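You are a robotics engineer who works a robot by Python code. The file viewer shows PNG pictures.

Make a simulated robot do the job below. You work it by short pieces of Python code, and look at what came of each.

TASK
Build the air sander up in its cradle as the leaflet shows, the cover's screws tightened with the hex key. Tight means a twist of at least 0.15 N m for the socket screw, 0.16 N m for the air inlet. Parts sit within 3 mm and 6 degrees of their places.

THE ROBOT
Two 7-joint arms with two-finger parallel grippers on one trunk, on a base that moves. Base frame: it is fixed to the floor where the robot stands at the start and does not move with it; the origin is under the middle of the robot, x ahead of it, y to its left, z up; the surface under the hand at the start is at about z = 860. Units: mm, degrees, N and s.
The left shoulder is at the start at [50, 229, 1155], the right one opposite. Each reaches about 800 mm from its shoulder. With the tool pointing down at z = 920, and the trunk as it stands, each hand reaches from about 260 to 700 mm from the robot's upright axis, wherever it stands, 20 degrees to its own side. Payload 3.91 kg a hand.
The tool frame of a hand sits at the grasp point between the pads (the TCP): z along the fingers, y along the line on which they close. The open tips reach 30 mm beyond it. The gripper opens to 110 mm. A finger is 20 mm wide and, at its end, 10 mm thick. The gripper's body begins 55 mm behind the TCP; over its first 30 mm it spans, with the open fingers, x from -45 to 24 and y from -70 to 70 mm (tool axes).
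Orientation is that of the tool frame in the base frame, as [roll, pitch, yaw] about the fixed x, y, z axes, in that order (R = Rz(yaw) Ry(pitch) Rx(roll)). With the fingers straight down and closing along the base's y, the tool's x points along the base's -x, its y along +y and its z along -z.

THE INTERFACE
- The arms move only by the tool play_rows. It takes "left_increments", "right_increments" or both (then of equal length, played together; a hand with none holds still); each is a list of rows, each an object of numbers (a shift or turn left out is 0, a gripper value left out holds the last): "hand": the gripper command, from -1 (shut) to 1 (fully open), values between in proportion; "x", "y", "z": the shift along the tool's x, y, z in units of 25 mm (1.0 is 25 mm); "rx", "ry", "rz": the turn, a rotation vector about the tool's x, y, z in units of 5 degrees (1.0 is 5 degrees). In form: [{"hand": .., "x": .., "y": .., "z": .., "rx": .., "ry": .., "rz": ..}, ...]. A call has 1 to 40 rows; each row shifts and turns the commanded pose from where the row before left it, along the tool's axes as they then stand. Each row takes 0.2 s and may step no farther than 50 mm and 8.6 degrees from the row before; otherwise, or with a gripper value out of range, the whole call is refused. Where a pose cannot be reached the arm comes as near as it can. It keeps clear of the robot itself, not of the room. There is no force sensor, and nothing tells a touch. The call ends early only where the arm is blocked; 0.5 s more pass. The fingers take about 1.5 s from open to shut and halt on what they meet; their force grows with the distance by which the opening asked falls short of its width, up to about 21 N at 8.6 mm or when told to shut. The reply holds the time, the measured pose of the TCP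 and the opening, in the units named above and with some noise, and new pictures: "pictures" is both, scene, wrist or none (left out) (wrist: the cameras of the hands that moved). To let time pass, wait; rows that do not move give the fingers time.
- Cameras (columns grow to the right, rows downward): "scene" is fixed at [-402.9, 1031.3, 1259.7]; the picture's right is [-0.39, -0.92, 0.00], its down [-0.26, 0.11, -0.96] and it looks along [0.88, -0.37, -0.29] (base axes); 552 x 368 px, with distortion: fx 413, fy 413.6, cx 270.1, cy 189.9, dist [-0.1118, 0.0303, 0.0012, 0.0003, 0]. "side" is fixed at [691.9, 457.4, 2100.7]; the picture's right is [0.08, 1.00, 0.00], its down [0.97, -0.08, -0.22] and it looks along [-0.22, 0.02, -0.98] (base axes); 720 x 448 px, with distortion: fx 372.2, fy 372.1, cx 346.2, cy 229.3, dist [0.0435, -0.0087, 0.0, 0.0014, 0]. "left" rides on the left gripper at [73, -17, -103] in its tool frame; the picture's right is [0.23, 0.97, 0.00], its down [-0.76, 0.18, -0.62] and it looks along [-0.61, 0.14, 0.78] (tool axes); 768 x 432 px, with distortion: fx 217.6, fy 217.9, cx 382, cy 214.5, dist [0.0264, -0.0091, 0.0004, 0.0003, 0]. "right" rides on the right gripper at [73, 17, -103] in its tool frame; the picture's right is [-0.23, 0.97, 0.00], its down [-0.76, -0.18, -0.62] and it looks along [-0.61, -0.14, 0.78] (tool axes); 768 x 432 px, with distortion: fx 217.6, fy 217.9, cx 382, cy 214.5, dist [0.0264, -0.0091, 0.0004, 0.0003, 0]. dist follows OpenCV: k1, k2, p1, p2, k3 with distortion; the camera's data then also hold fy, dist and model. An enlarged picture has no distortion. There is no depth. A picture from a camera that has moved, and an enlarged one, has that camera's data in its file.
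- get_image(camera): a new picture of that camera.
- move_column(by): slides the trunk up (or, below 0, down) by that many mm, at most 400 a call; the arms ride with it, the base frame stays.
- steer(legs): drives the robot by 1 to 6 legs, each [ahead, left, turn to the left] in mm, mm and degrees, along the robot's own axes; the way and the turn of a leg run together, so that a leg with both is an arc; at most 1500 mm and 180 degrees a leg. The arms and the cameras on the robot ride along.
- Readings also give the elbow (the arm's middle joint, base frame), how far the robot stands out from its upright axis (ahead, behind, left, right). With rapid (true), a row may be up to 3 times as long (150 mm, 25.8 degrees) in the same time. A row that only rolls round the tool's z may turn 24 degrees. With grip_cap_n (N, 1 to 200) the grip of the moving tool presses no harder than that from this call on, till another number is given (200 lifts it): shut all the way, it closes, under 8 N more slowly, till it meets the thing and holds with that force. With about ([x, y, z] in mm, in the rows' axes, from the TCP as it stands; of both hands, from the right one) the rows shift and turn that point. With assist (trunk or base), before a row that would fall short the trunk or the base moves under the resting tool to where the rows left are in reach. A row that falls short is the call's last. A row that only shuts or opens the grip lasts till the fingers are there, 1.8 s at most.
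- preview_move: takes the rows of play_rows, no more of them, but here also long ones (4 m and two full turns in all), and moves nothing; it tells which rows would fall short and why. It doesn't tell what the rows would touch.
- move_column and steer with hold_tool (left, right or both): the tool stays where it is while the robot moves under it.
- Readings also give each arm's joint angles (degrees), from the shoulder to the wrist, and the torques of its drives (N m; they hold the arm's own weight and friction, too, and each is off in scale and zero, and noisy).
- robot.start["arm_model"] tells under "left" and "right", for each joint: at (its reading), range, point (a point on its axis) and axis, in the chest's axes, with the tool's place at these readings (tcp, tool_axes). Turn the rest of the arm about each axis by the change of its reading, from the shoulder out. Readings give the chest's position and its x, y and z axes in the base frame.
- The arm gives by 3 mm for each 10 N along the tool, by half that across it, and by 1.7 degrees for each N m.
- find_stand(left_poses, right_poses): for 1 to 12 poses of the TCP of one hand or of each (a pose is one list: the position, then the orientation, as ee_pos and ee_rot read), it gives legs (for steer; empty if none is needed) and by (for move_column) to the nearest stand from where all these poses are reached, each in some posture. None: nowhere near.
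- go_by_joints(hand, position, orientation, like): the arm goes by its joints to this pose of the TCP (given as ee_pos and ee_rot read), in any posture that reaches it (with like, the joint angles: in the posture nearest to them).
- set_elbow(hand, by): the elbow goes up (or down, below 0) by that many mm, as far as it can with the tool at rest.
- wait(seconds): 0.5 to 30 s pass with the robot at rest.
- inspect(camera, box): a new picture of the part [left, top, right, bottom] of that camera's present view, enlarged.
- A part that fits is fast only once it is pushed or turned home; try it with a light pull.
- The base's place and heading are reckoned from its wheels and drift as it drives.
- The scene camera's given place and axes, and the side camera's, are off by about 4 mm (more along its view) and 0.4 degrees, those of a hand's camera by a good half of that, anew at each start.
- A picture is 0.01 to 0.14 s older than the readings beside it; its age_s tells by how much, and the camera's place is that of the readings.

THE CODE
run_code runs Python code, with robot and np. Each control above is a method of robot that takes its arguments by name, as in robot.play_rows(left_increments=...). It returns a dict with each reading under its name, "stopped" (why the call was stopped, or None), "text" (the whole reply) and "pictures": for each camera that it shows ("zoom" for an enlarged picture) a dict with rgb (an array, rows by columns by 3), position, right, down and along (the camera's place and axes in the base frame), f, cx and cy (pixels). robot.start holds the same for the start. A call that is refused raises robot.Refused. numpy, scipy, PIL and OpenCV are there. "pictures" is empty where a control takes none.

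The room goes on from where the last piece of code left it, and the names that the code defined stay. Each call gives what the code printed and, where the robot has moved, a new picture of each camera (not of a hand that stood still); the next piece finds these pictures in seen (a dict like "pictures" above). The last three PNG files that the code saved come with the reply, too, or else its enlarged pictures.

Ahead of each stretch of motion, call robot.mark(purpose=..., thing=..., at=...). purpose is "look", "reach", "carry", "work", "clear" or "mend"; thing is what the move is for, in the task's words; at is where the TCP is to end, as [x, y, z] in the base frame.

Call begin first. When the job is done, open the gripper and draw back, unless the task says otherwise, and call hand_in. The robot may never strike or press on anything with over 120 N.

Request:
begin()

```text
The code runs in /workdir/runs/start0.
time: 0.0
left_ee_pos: [306.0, 413.9, 1119.6]
left_ee_rot: [180.0, 0.0, 180.0]
left_width: 110.0
left_joint angles: [21.7, 112.9, -5.3, 117.4, 117.1, -95.2, 23.2]
left_joint torques: [3.48, 10.07, 5.75, -1.7, -0.01, -0.06, 0.07]
left_elbow: [25.0, 518.8, 1274.3]
right_ee_pos: [479.8, 32.7, 1093.9]
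right_ee_rot: [-180.0, 0.0, 180.0]
right_width: 109.8
right_joint angles: [89.1, 0.6, -63.0, 71.3, 79.8, -115.2, 68.3]
right_joint torques: [20.79, 0.75, 7.1, 1.63, 0.11, 0.16, 0.24]
right_elbow: [362.2, -213.8, 1160.7]
trunk travel left (down, up): [-375.0, 128.0]
robot x, y, heading: [0.9, -0.2, 0.2]
stands out: [525.0, 295.0, 586.0, 295.0]
chest position: [-0.1, 1.0, 1154.8]
chest axes: [[1.0, 0.0, 0.0], [0.0, 1.0, 0.0], [0.0, 0.0, 1.0]]
at 0 s; pictures: scene, right, left, side
```

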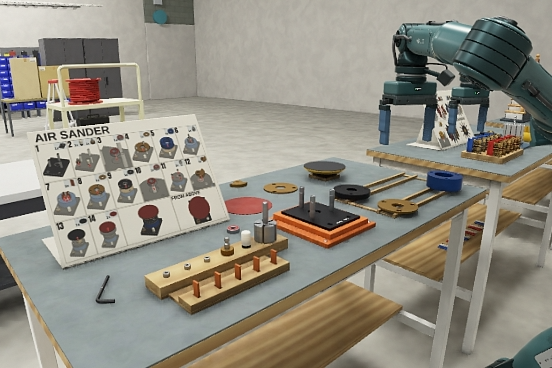

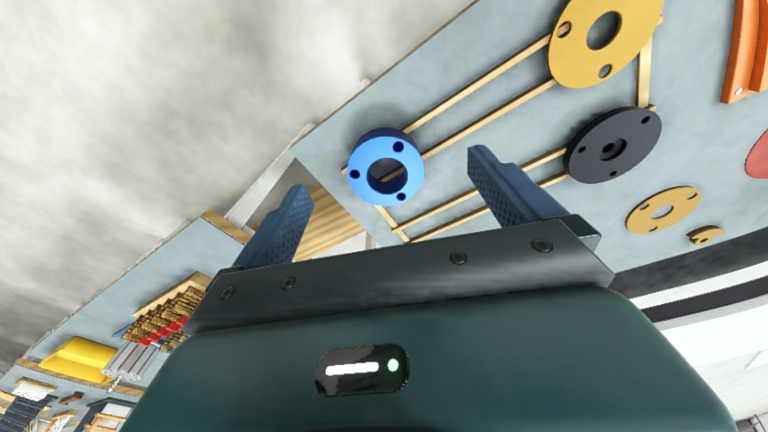

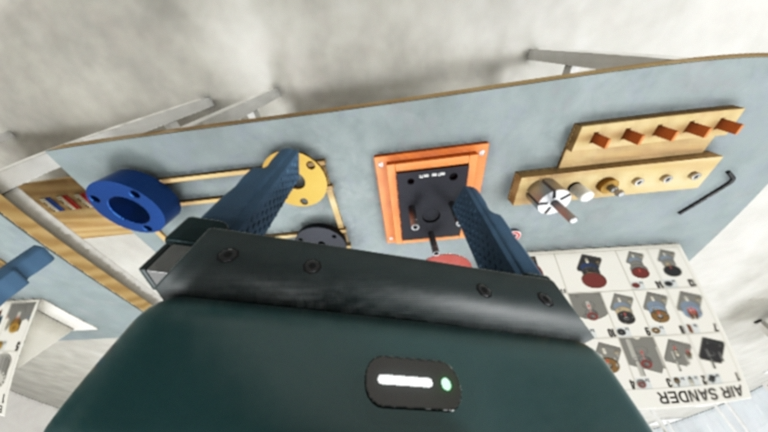

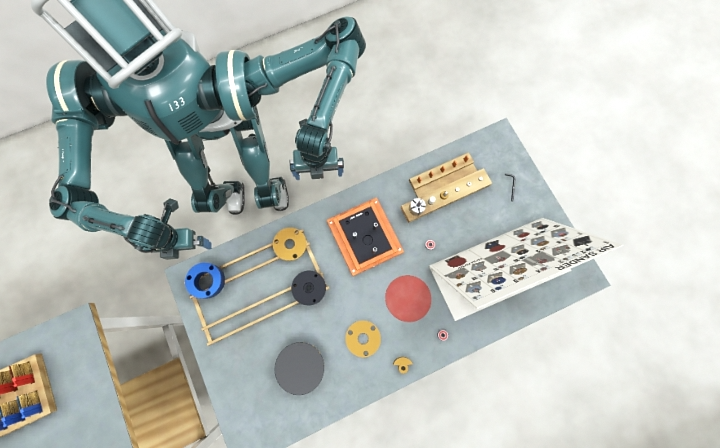

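```python
from PIL import Image
import cv2
def save(p,name,scale=1):
    im=Image.fromarray(np.asarray(p['rgb']).astype(np.uint8))
    if scale!=1: im=im.resize((int(im.width*scale),int(im.height*scale)),Image.LANCZOS)
    im.save(name)
print(robot.start.keys())
r=robot.inspect(camera='scene',box=[20,105,240,275])
print(r['text']); print({k:(v if k!='rgb' else v.shape) for k,v in r['pictures']['zoom'].items()})
save(r['pictures']['zoom'],'a.png')
```

```text
dict_keys(['stopped', 'text', 'time', 'left_ee_pos', 'left_ee_rot', 'left_width', 'left_joint angles', 'left_joint torques', 'left_elbow', 'right_ee_pos', 'right_ee_rot', 'right_width', 'right_joint angles', 'right_joint torques', 'right_elbow', 'trunk travel left (down, up)', 'robot x, y, heading', 'stands out', 'chest position', 'chest axes', 'pictures', 'arm_model'])
2.09 times; it has an f, cx and cy of its own
{'position': array([-402.9, 1031.3, 1259.7]), 'right': array([-0.3862, -0.9224,  0.    ]), 'down': array([-0.2647,  0.1108, -0.9579]), 'along': array([ 0.8836, -0.3699, -0.287 ]), 'f': 865.1, 'cx': 581.8, 'cy': 186.4, 'age_s': 0.028, 'rgb': (372, 552, 3)}
at 0 s; pictures: a.png
```

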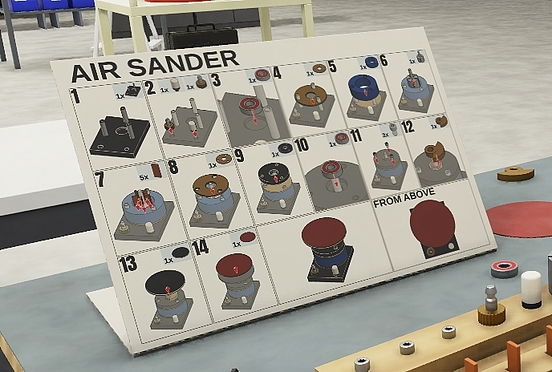

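```python
def zoom(cam,box,name=None,scale=1):
    r=robot.inspect(camera=cam,box=[int(b) for b in box])
    p=r['pictures']['zoom']
    if name: save(p,name,scale)
    return p
p=zoom('scene',[30,135,105,185],'a.png',2)
p=zoom('scene',[80,128,155,178],'b.png',2)
p=zoom('scene',[130,120,205,170],'c.png',2)
```

```text
at 0 s; pictures: a.png, b.png, c.png
```

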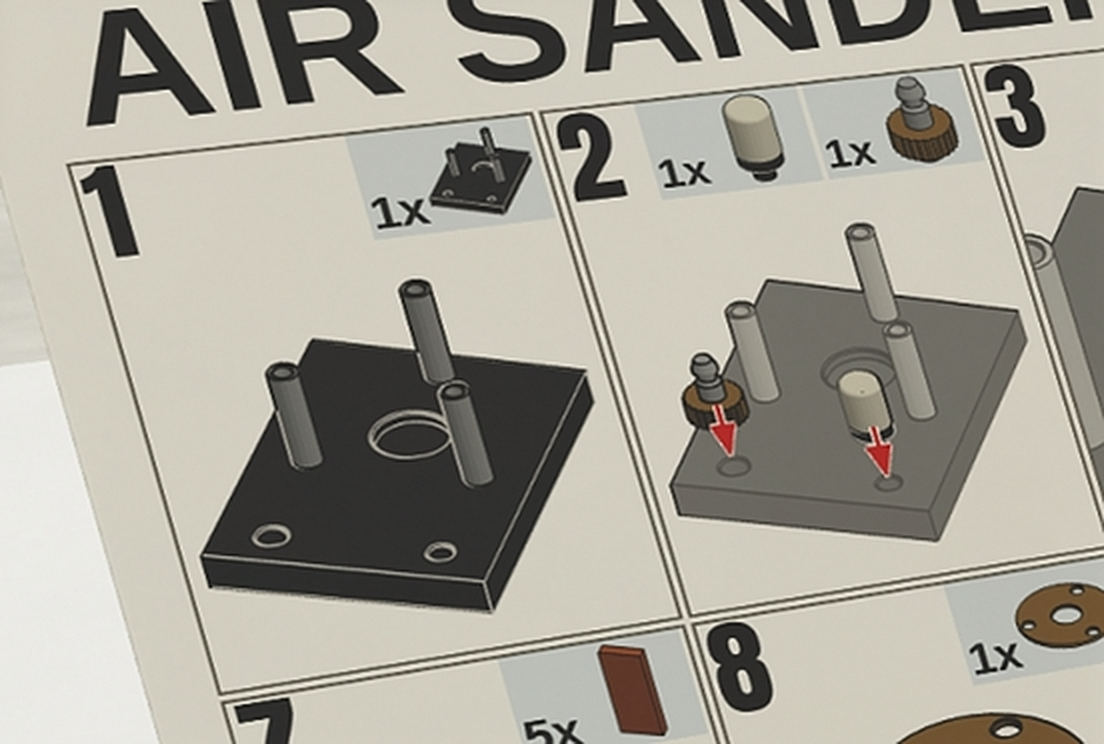

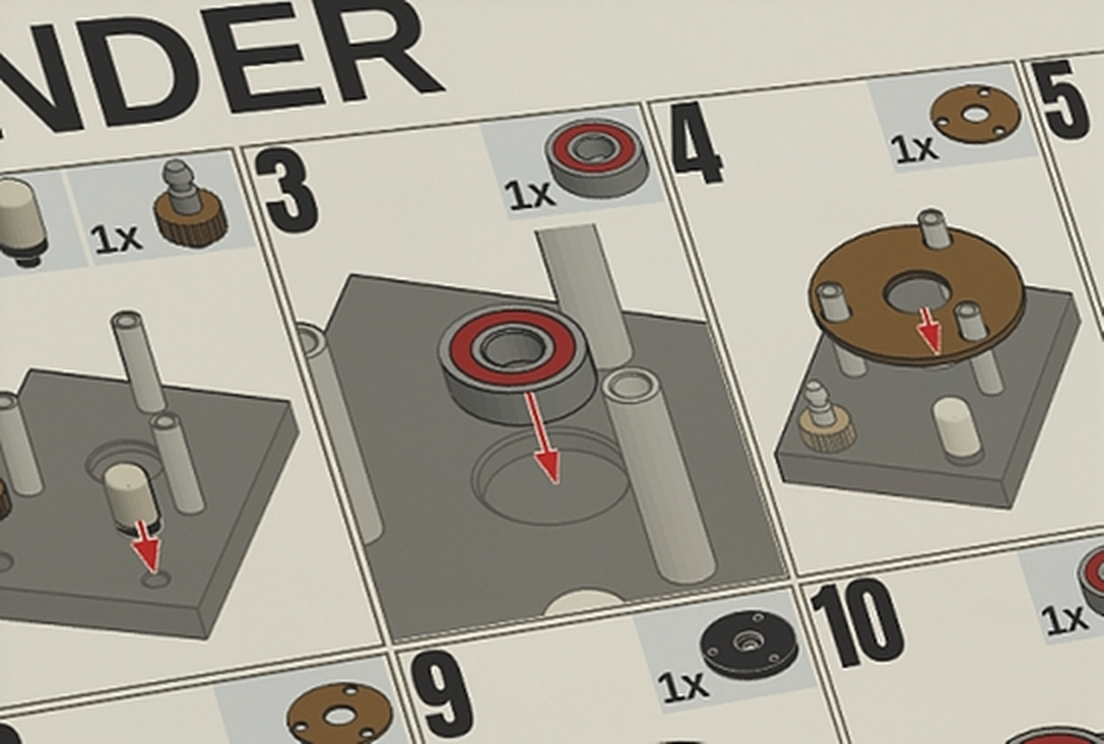

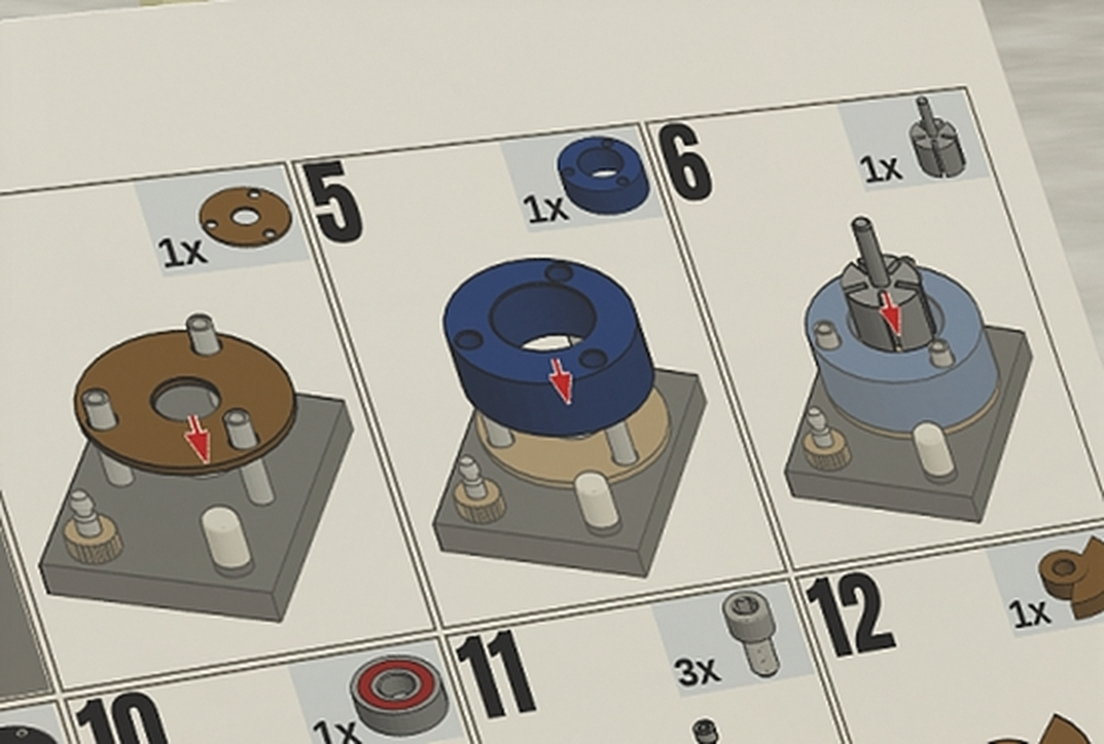

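```python
p=zoom('scene',[40,168,115,218],'a.png',2)
p=zoom('scene',[100,160,175,210],'b.png',2)
p=zoom('scene',[150,152,225,202],'c.png',2)
```

```text
at 0 s; pictures: a.png, b.png, c.png
```

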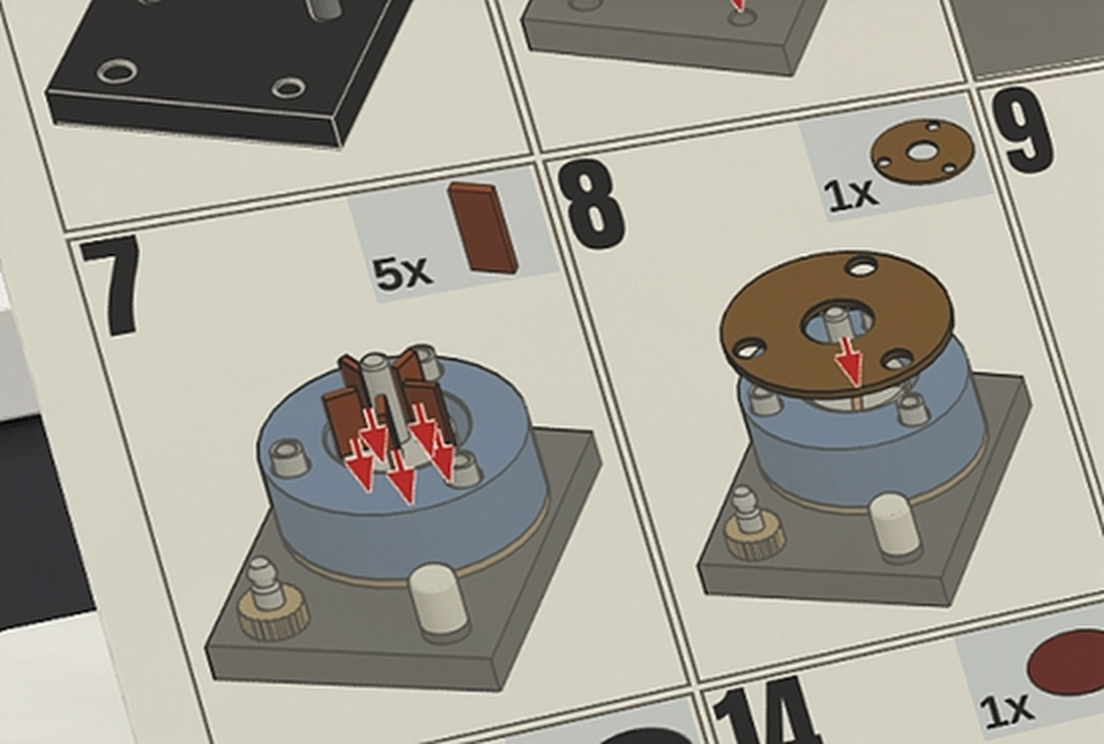

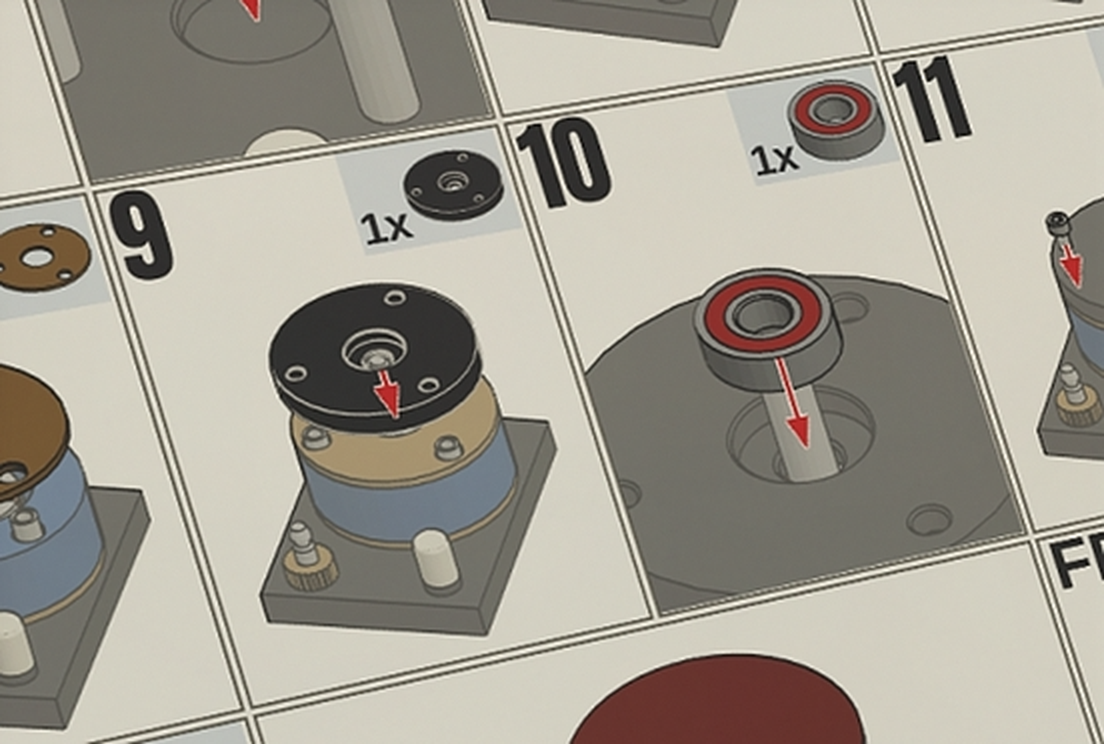

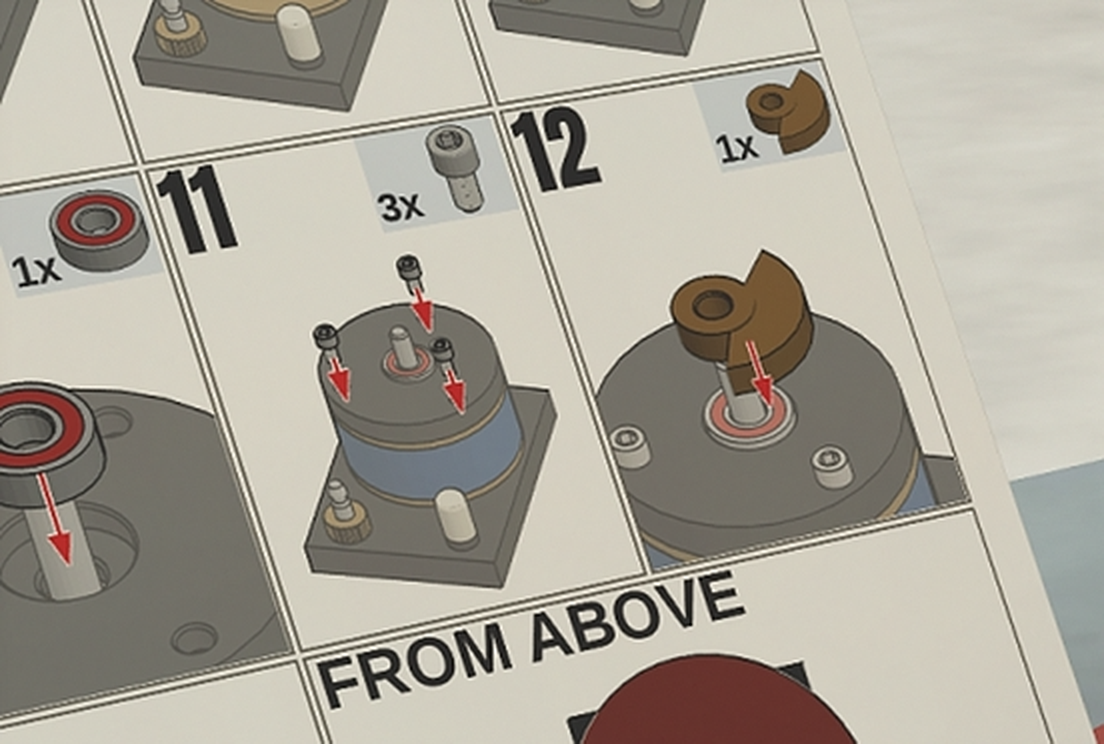

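```python
p=zoom('scene',[50,210,130,264],'a.png',2)
p=zoom('scene',[120,192,195,246],'b.png',2)
p=zoom('scene',[160,182,235,236],'c.png',2)
```

```text
at 0 s; pictures: a.png, b.png, c.png
```

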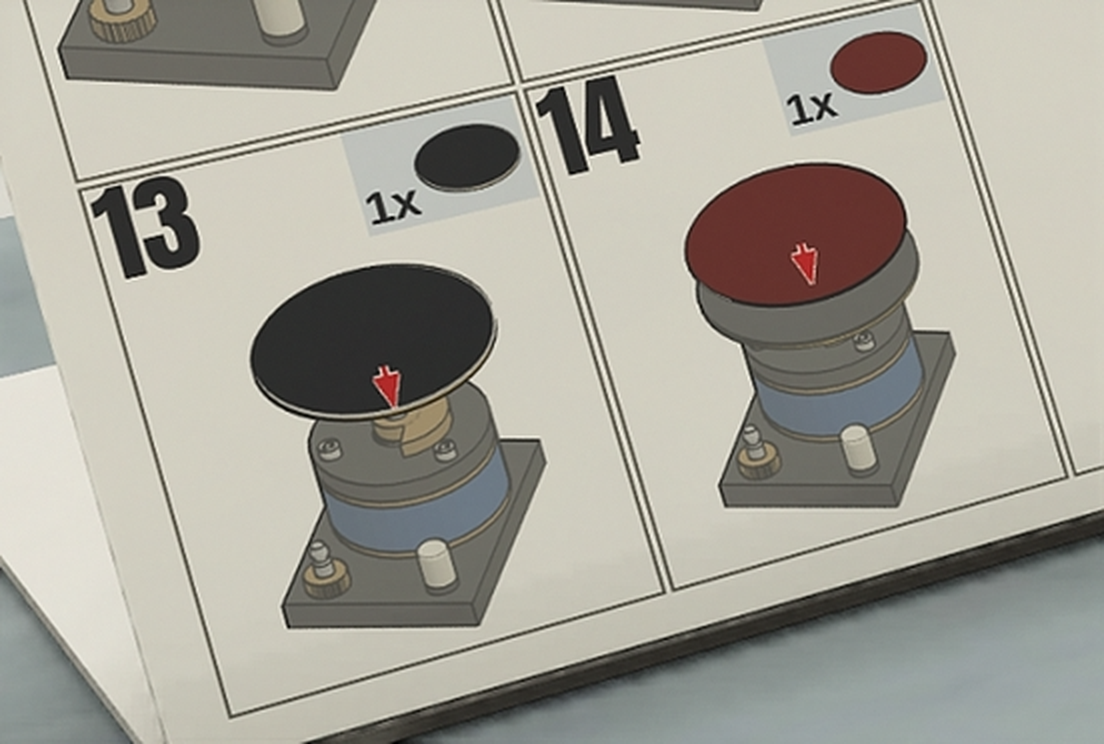

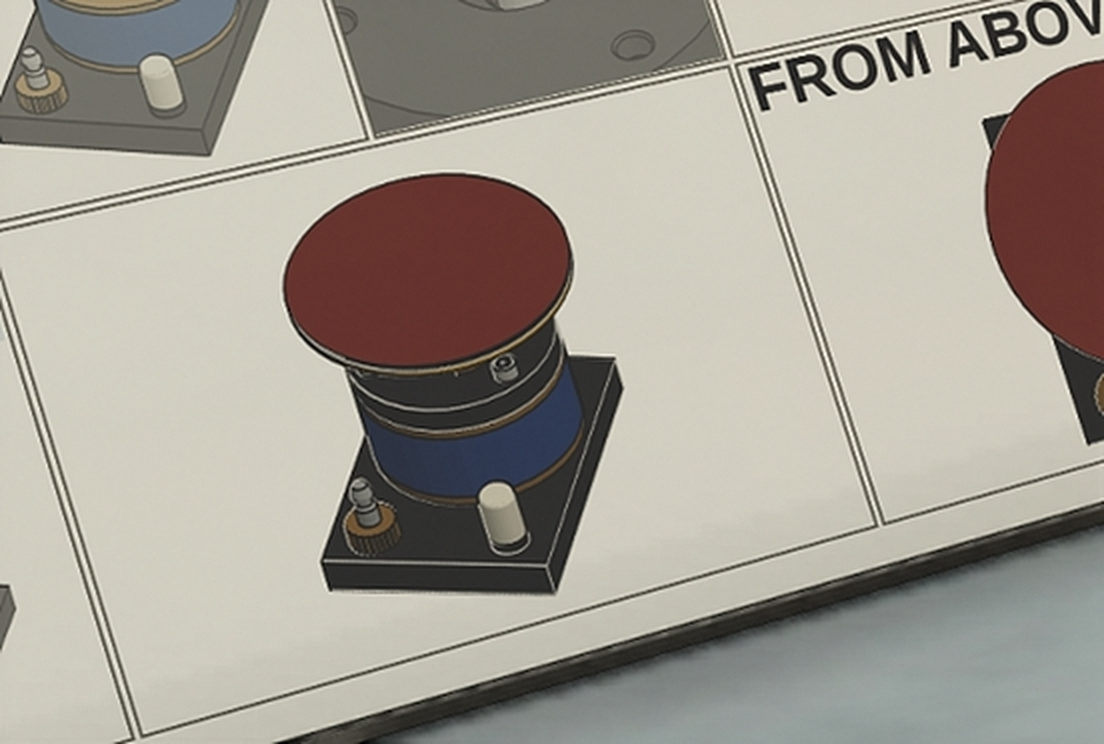

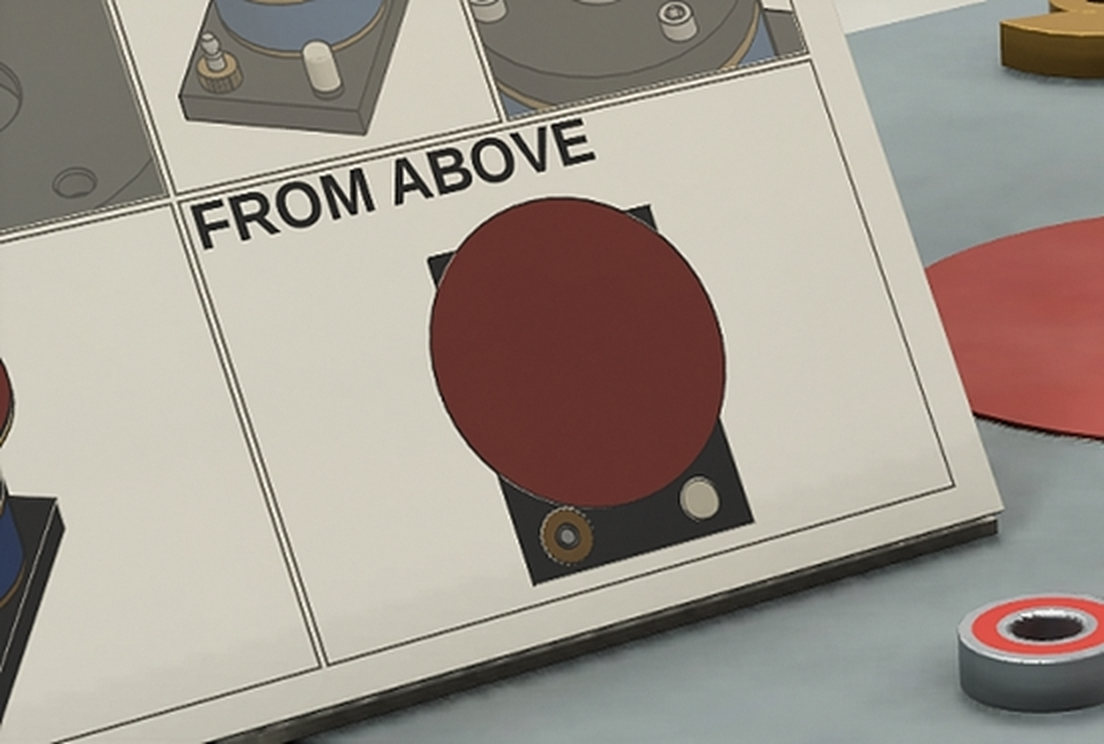

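```python
p=zoom('side',[310,180,430,290],'a.png',2)
p=zoom('side',[395,135,525,235],'b.png',2)
p=zoom('side',[170,215,350,355],'c.png',2)
```

```text
at 0 s; pictures: a.png, b.png, c.png
```

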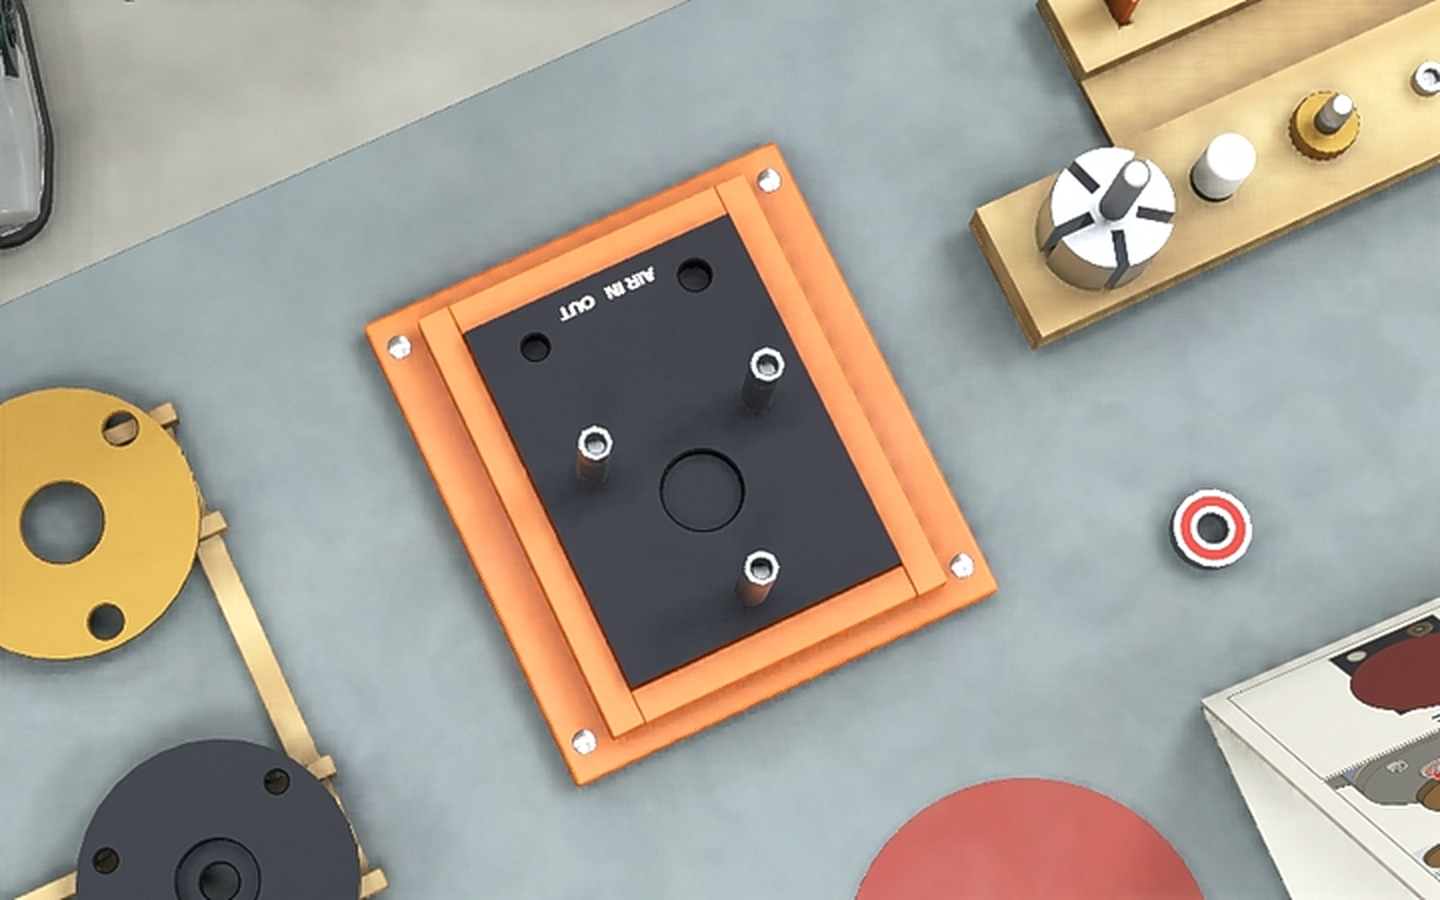

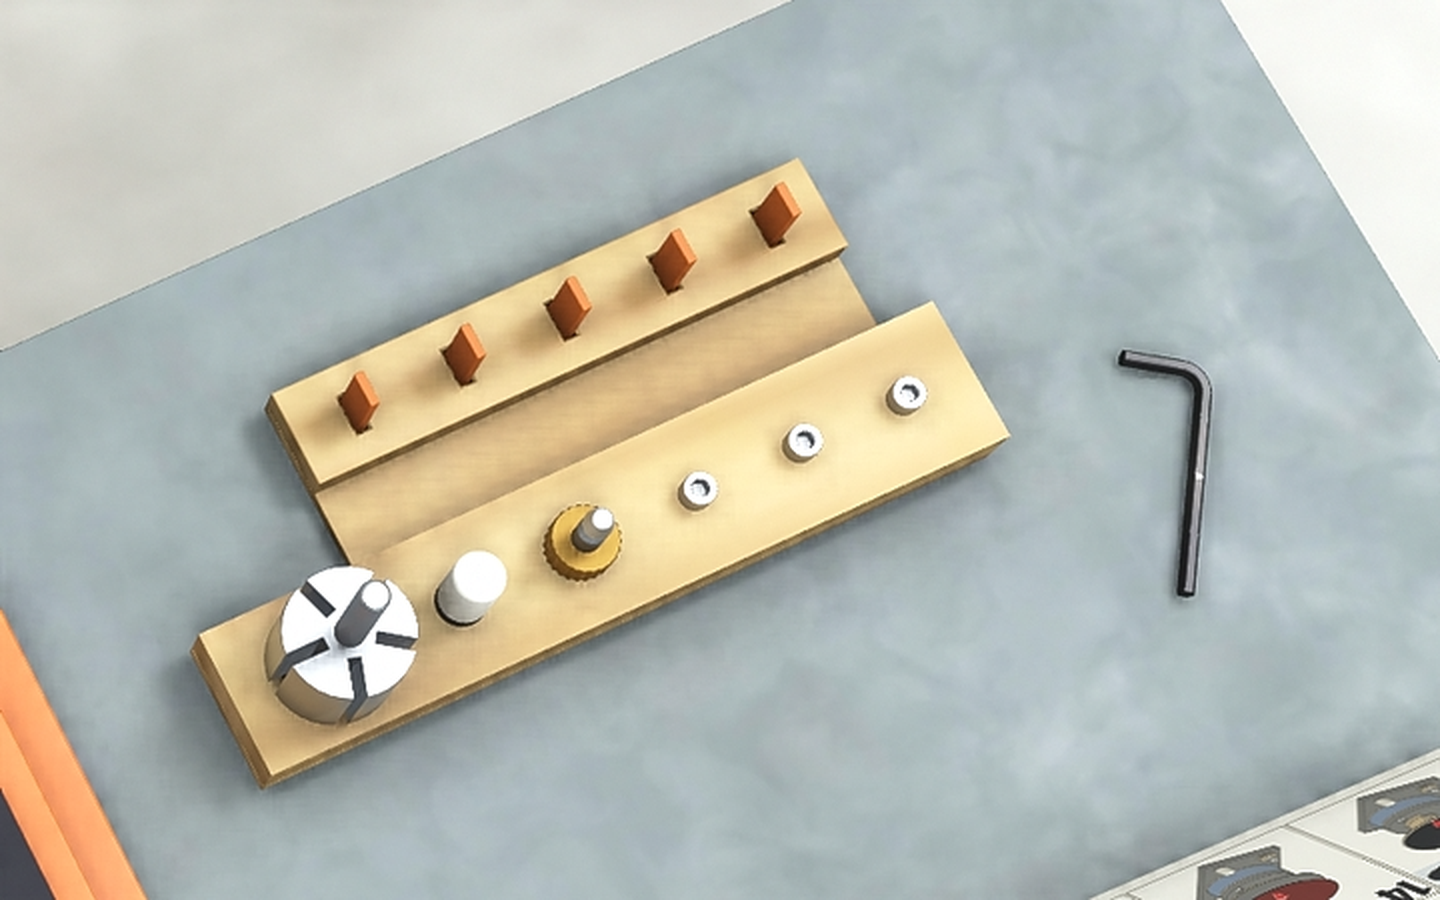

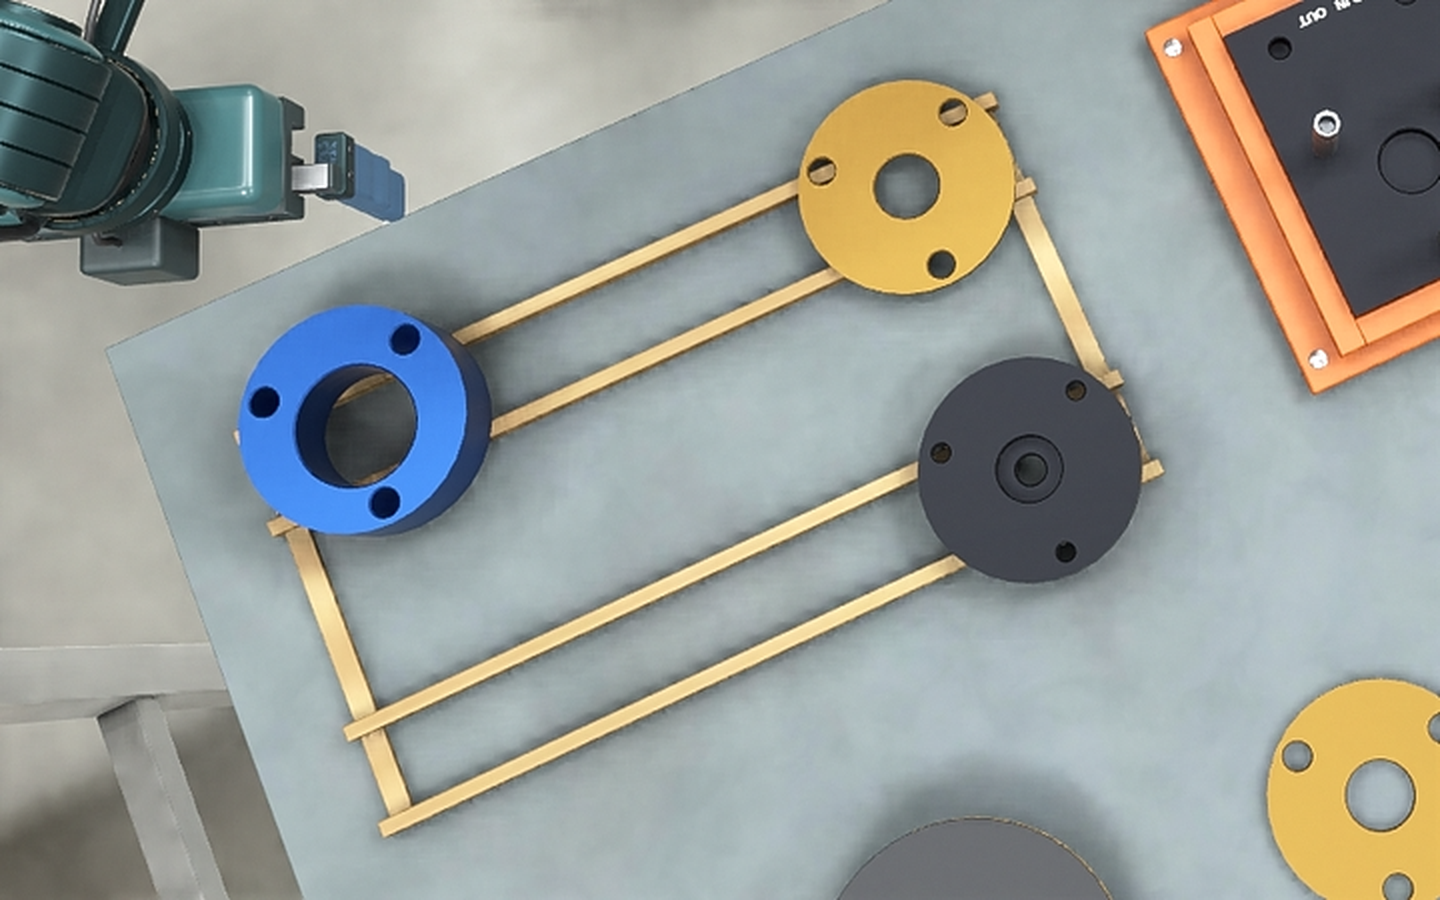

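```python
p=zoom('scene',[260,180,385,255],'a.png',2)
p=zoom('scene',[195,190,305,280],'b.png',2)
p=zoom('scene',[135,240,245,320],'c.png',2)
```

```text
at 0 s; pictures: a.png, b.png, c.png
```

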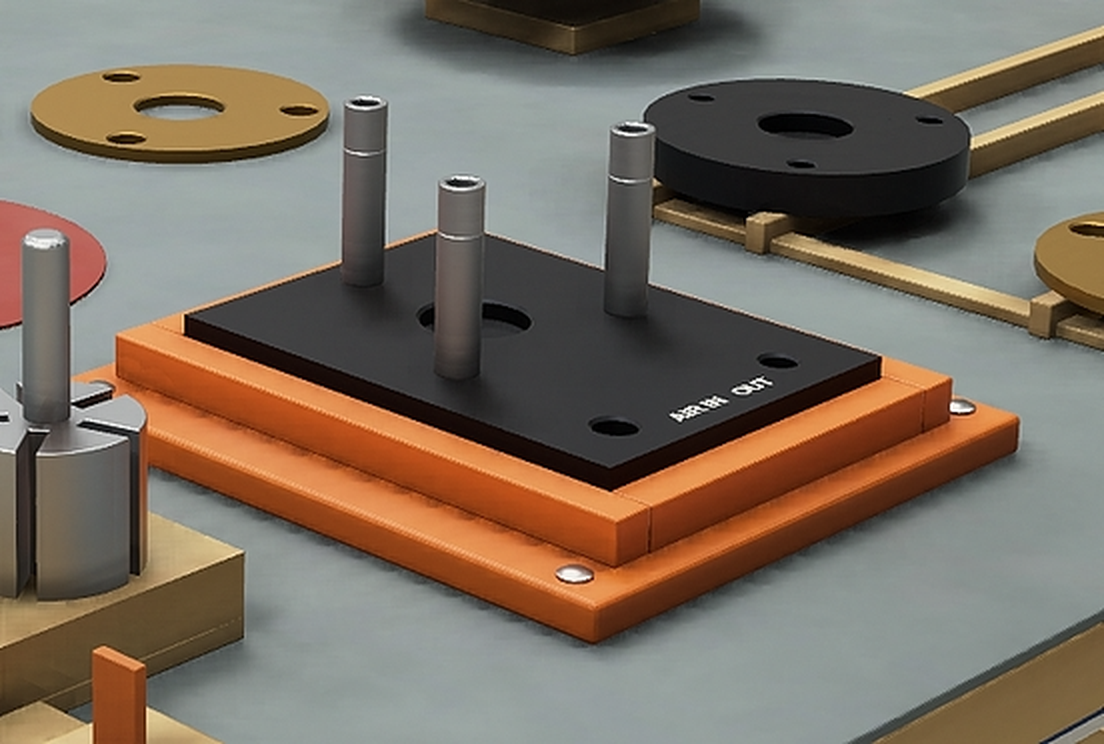

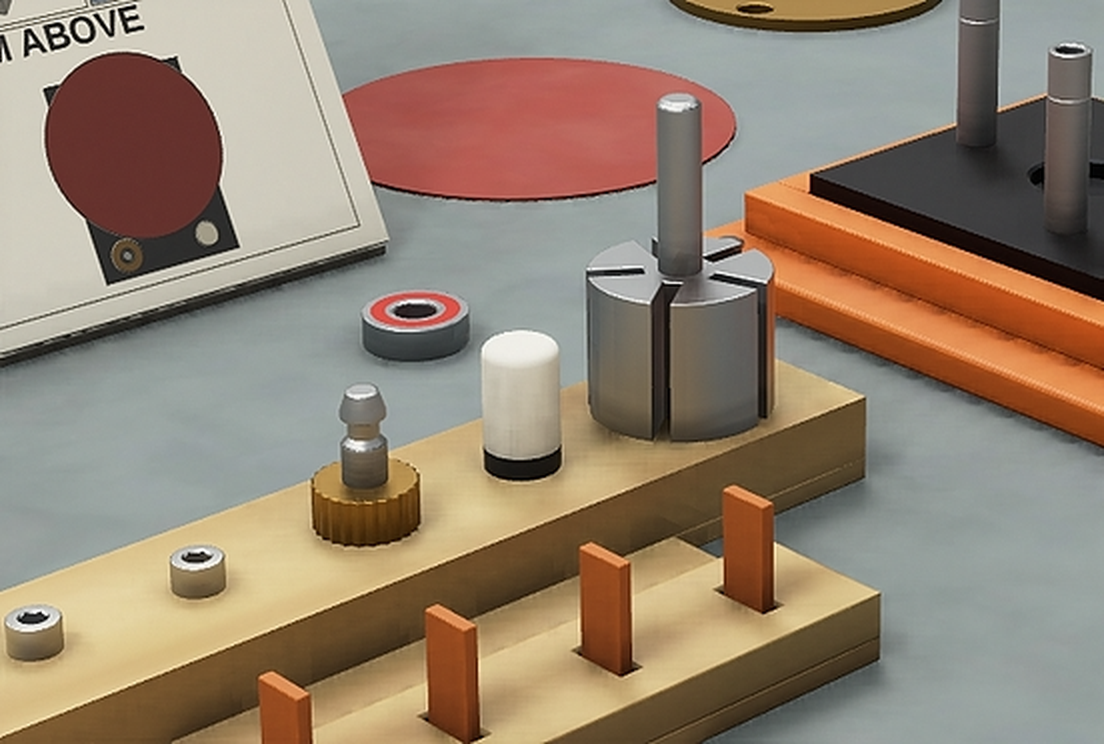

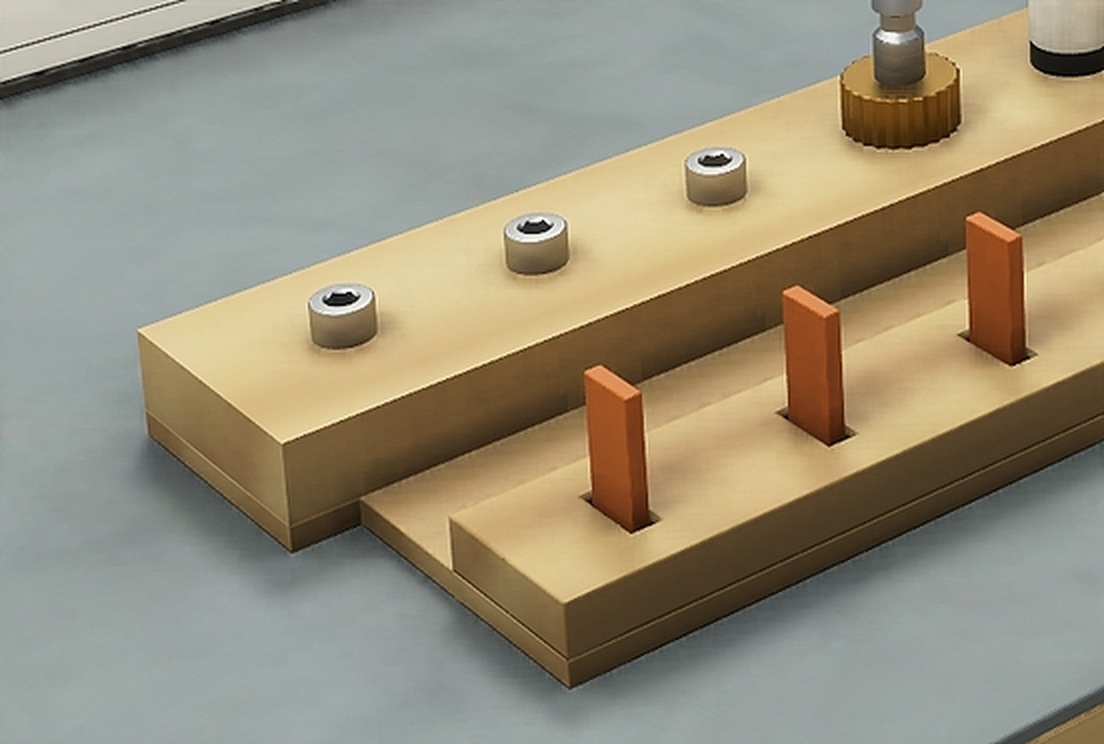

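```python
p=zoom('scene',[215,150,355,225],'a.png',2)
p=zoom('scene',[325,155,475,230],'b.png',2)
p=zoom('side',[260,265,470,405],'c.png',2)
```

```text
at 0 s; pictures: a.png, b.png, c.png
```

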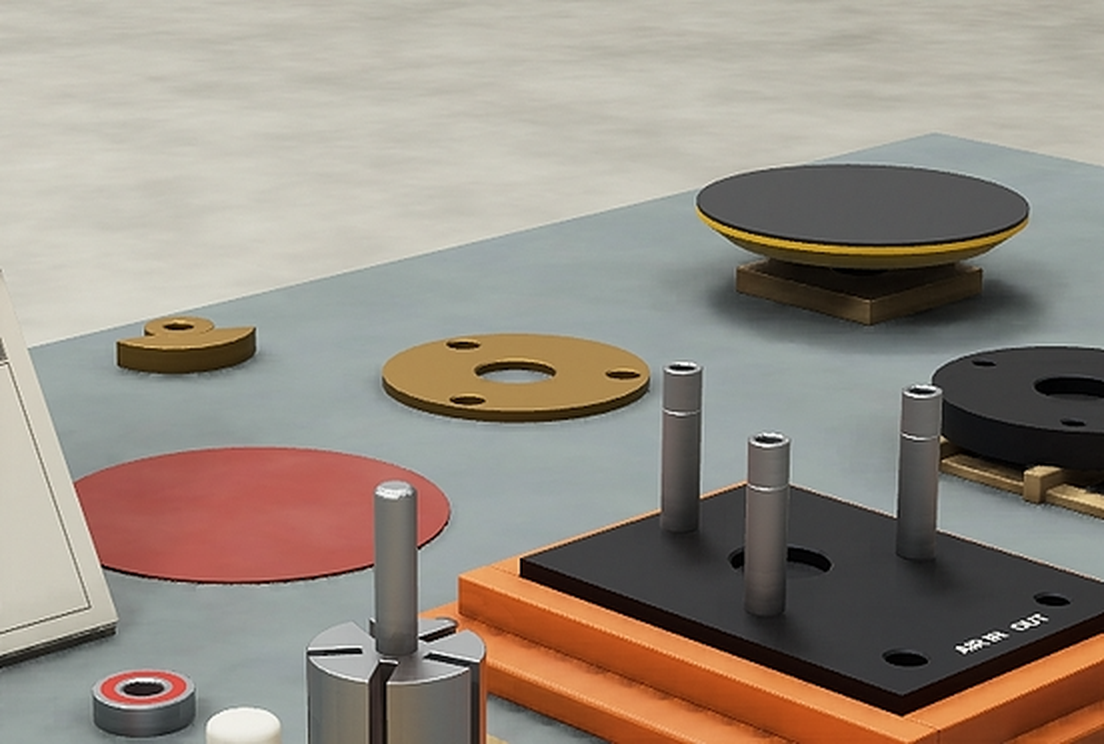

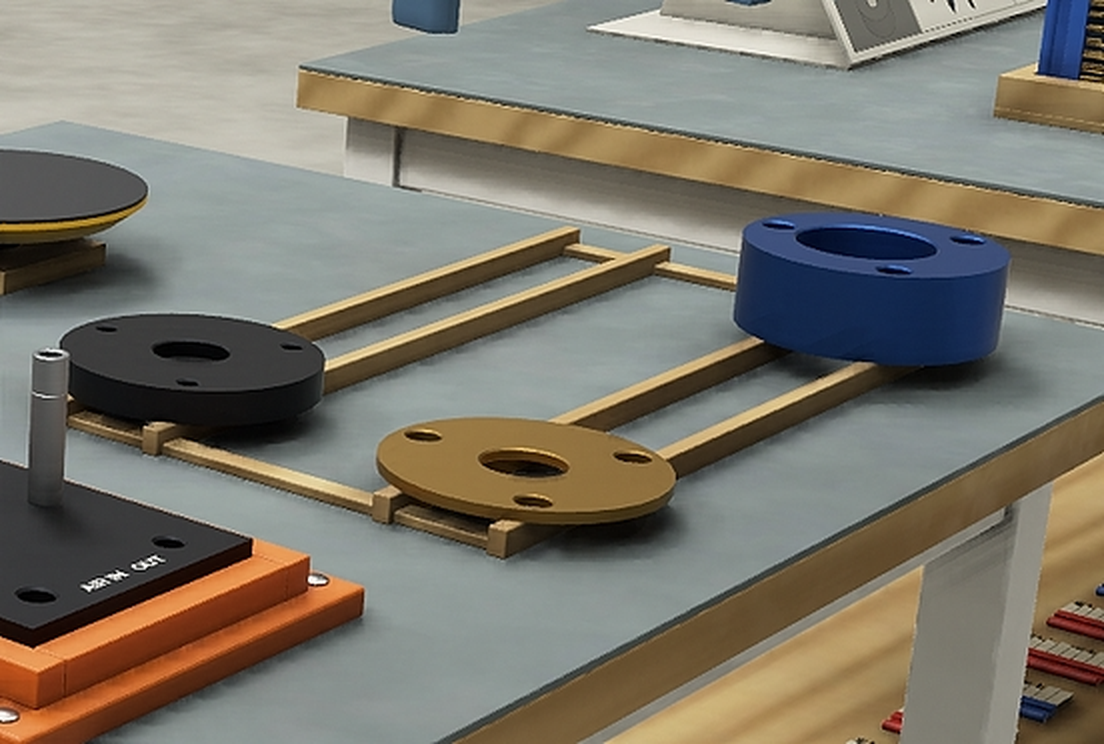

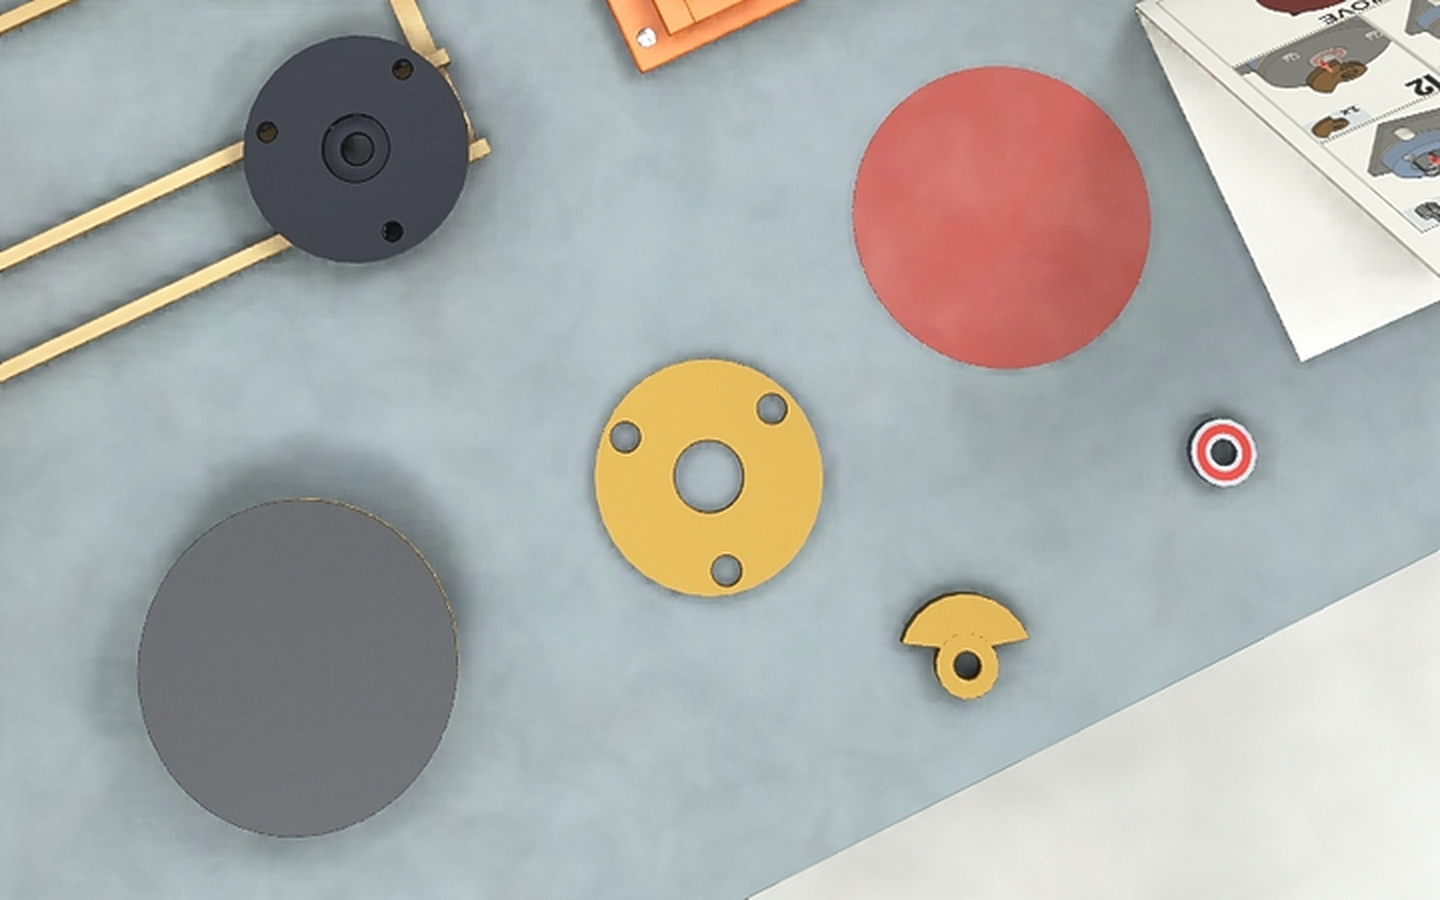

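```python
from scipy.spatial.transform import Rotation as Rot
from scipy.optimize import least_squares
np.set_printoptions(precision=2,suppress=True,linewidth=160)
print(robot.start['arm_model'])
for k,p in robot.start['pictures'].items():
    print(k,{a:(v if a!='rgb' else v.shape) for a,v in p.items()})
import os; print(os.listdir('.'))
```

```text
{'left': {'at': [21.68, 112.88, -5.26, 117.4, 117.08, -95.21, 23.15], 'range': [[-66.0, 170.0], [-23.0, 147.0], [-147.0, 147.0], [2.0, 144.0], [-164.0, 164.0], [-115.0, 115.0], [-172.0, 172.0]], 'point': [[50.0, 164.6, 0.0], [50.0, 229.0, 0.0], [36.6, 314.7, 33.6], [24.6, 515.3, 117.8], [118.7, 494.3, 135.6], [305.5, 414.3, 154.1], [305.5, 414.3, 99.1]], 'axis': [[0.0, -1.0, 0.0], [0.9293, 0.0, 0.3694], [0.1436, -0.9213, -0.3613], [0.2538, 0.3872, -0.8864], [-0.9153, 0.3924, -0.0907], [-0.394, -0.9191, -0.0007], [-0.0002, -0.0007, 1.0]], 'slides': [False, False, False, False, False, False, False], 'tcp': [305.5, 414.4, -35.9], 'tool_axes': [[-1.0, 0.0008, -0.0002], [0.0008, 1.0, 0.0007], [0.0002, 0.0007, -1.0]]}, 'right': {'at': [89.1, 0.55, -62.98, 71.35, 79.81, -115.17, 68.3], 'range': [[-66.0, 170.0], [-23.0, 147.0], [-147.0, 147.0], [2.0, 144.0], [-164.0, 164.0], [-115.0, 115.0], [-172.0, 172.0]], 'point': [[50.0, -164.6, 0.0], [50.0, -229.0, 0.0], [143.0, -229.9, -1.5], [360.3, -214.2, 4.2], [411.2, -139.3, 41.8], [479.5, 32.2, 128.6], [479.5, 32.2, 73.6]], 'axis': [[0.0, -1.0, 0.0], [-0.0157, 0.0, -0.9999], [0.9998, -0.0097, -0.0157], [0.0096, -0.4543, 0.8908], [0.3347, 0.8409, 0.4252], [0.9291, -0.3697, 0.0], [0.0, 0.0, -1.0]], 'slides': [False, False, False, False, False, False, False], 'tcp': [479.5, 32.2, -61.4], 'tool_axes': [[-1.0, -0.0001, 0.0], [-0.0001, 1.0, 0.0], [0.0, 0.0, -1.0]]}}
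scene {'position': array([-402.9, 1031.3, 1259.7]), 'right': array([-0.39, -0.92,  0.  ]), 'down': array([-0.26,  0.11, -0.96]), 'along': array([ 0.88, -0.37, -0.29]), 'f': 413.0, 'cx': 270.1, 'cy': 189.9, 'fy': 413.6, 'dist': array([-0.11,  0.03,  0.  ,  0.  ,  0.  ]), 'model': 'radial', 'age_s': 0.028, 'rgb': (368, 552, 3)}
right {'position': array([ 406. ,   49.5, 1196.3]), 'right': array([0.23, 0.97, 0.  ]), 'down': array([ 0.76, -0.18,  0.62]), 'along': array([ 0.61, -0.14, -0.78]), 'f': 217.6, 'cx': 382.0, 'cy': 214.5, 'fy': 217.9, 'dist': array([ 0.03, -0.01,  0.  ,  0.  ,  0.  ]), 'model': 'radial', 'age_s': 0.032, 'rgb': (432, 768, 3)}
left {'position': array([ 233. ,  399. , 1221.2]), 'right': array([-0.23,  0.97,  0.  ]), 'down': array([0.76, 0.18, 0.62]), 'along': array([ 0.61,  0.14, -0.78]), 'f': 217.6, 'cx': 382.0, 'cy': 214.5, 'fy': 217.9, 'dist': array([ 0.03, -0.01,  0.  ,  0.  ,  0.  ]), 'model': 'radial', 'age_s': 0.028, 'rgb': (432, 768, 3)}
side {'position': array([ 691.9,  457.4, 2100.7]), 'right': array([0.08, 1.  , 0.  ]), 'down': array([ 0.97, -0.08, -0.22]), 'along': array([-0.22,  0.02, -0.98]), 'f': 372.2, 'cx': 346.2, 'cy': 229.3, 'fy': 372.1, 'dist': array([ 0.04, -0.01,  0.  ,  0.  ,  0.  ]), 'model': 'radial', 'age_s': 0.041, 'rgb': (448, 720, 3)}
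['now.json', '.link', '.new', 'a.png', '.mark', 'c.png', '.shown', 'printed.txt', 'pics', 'b.png']
at 0 s; pictures: none, as the robot has not moved
```

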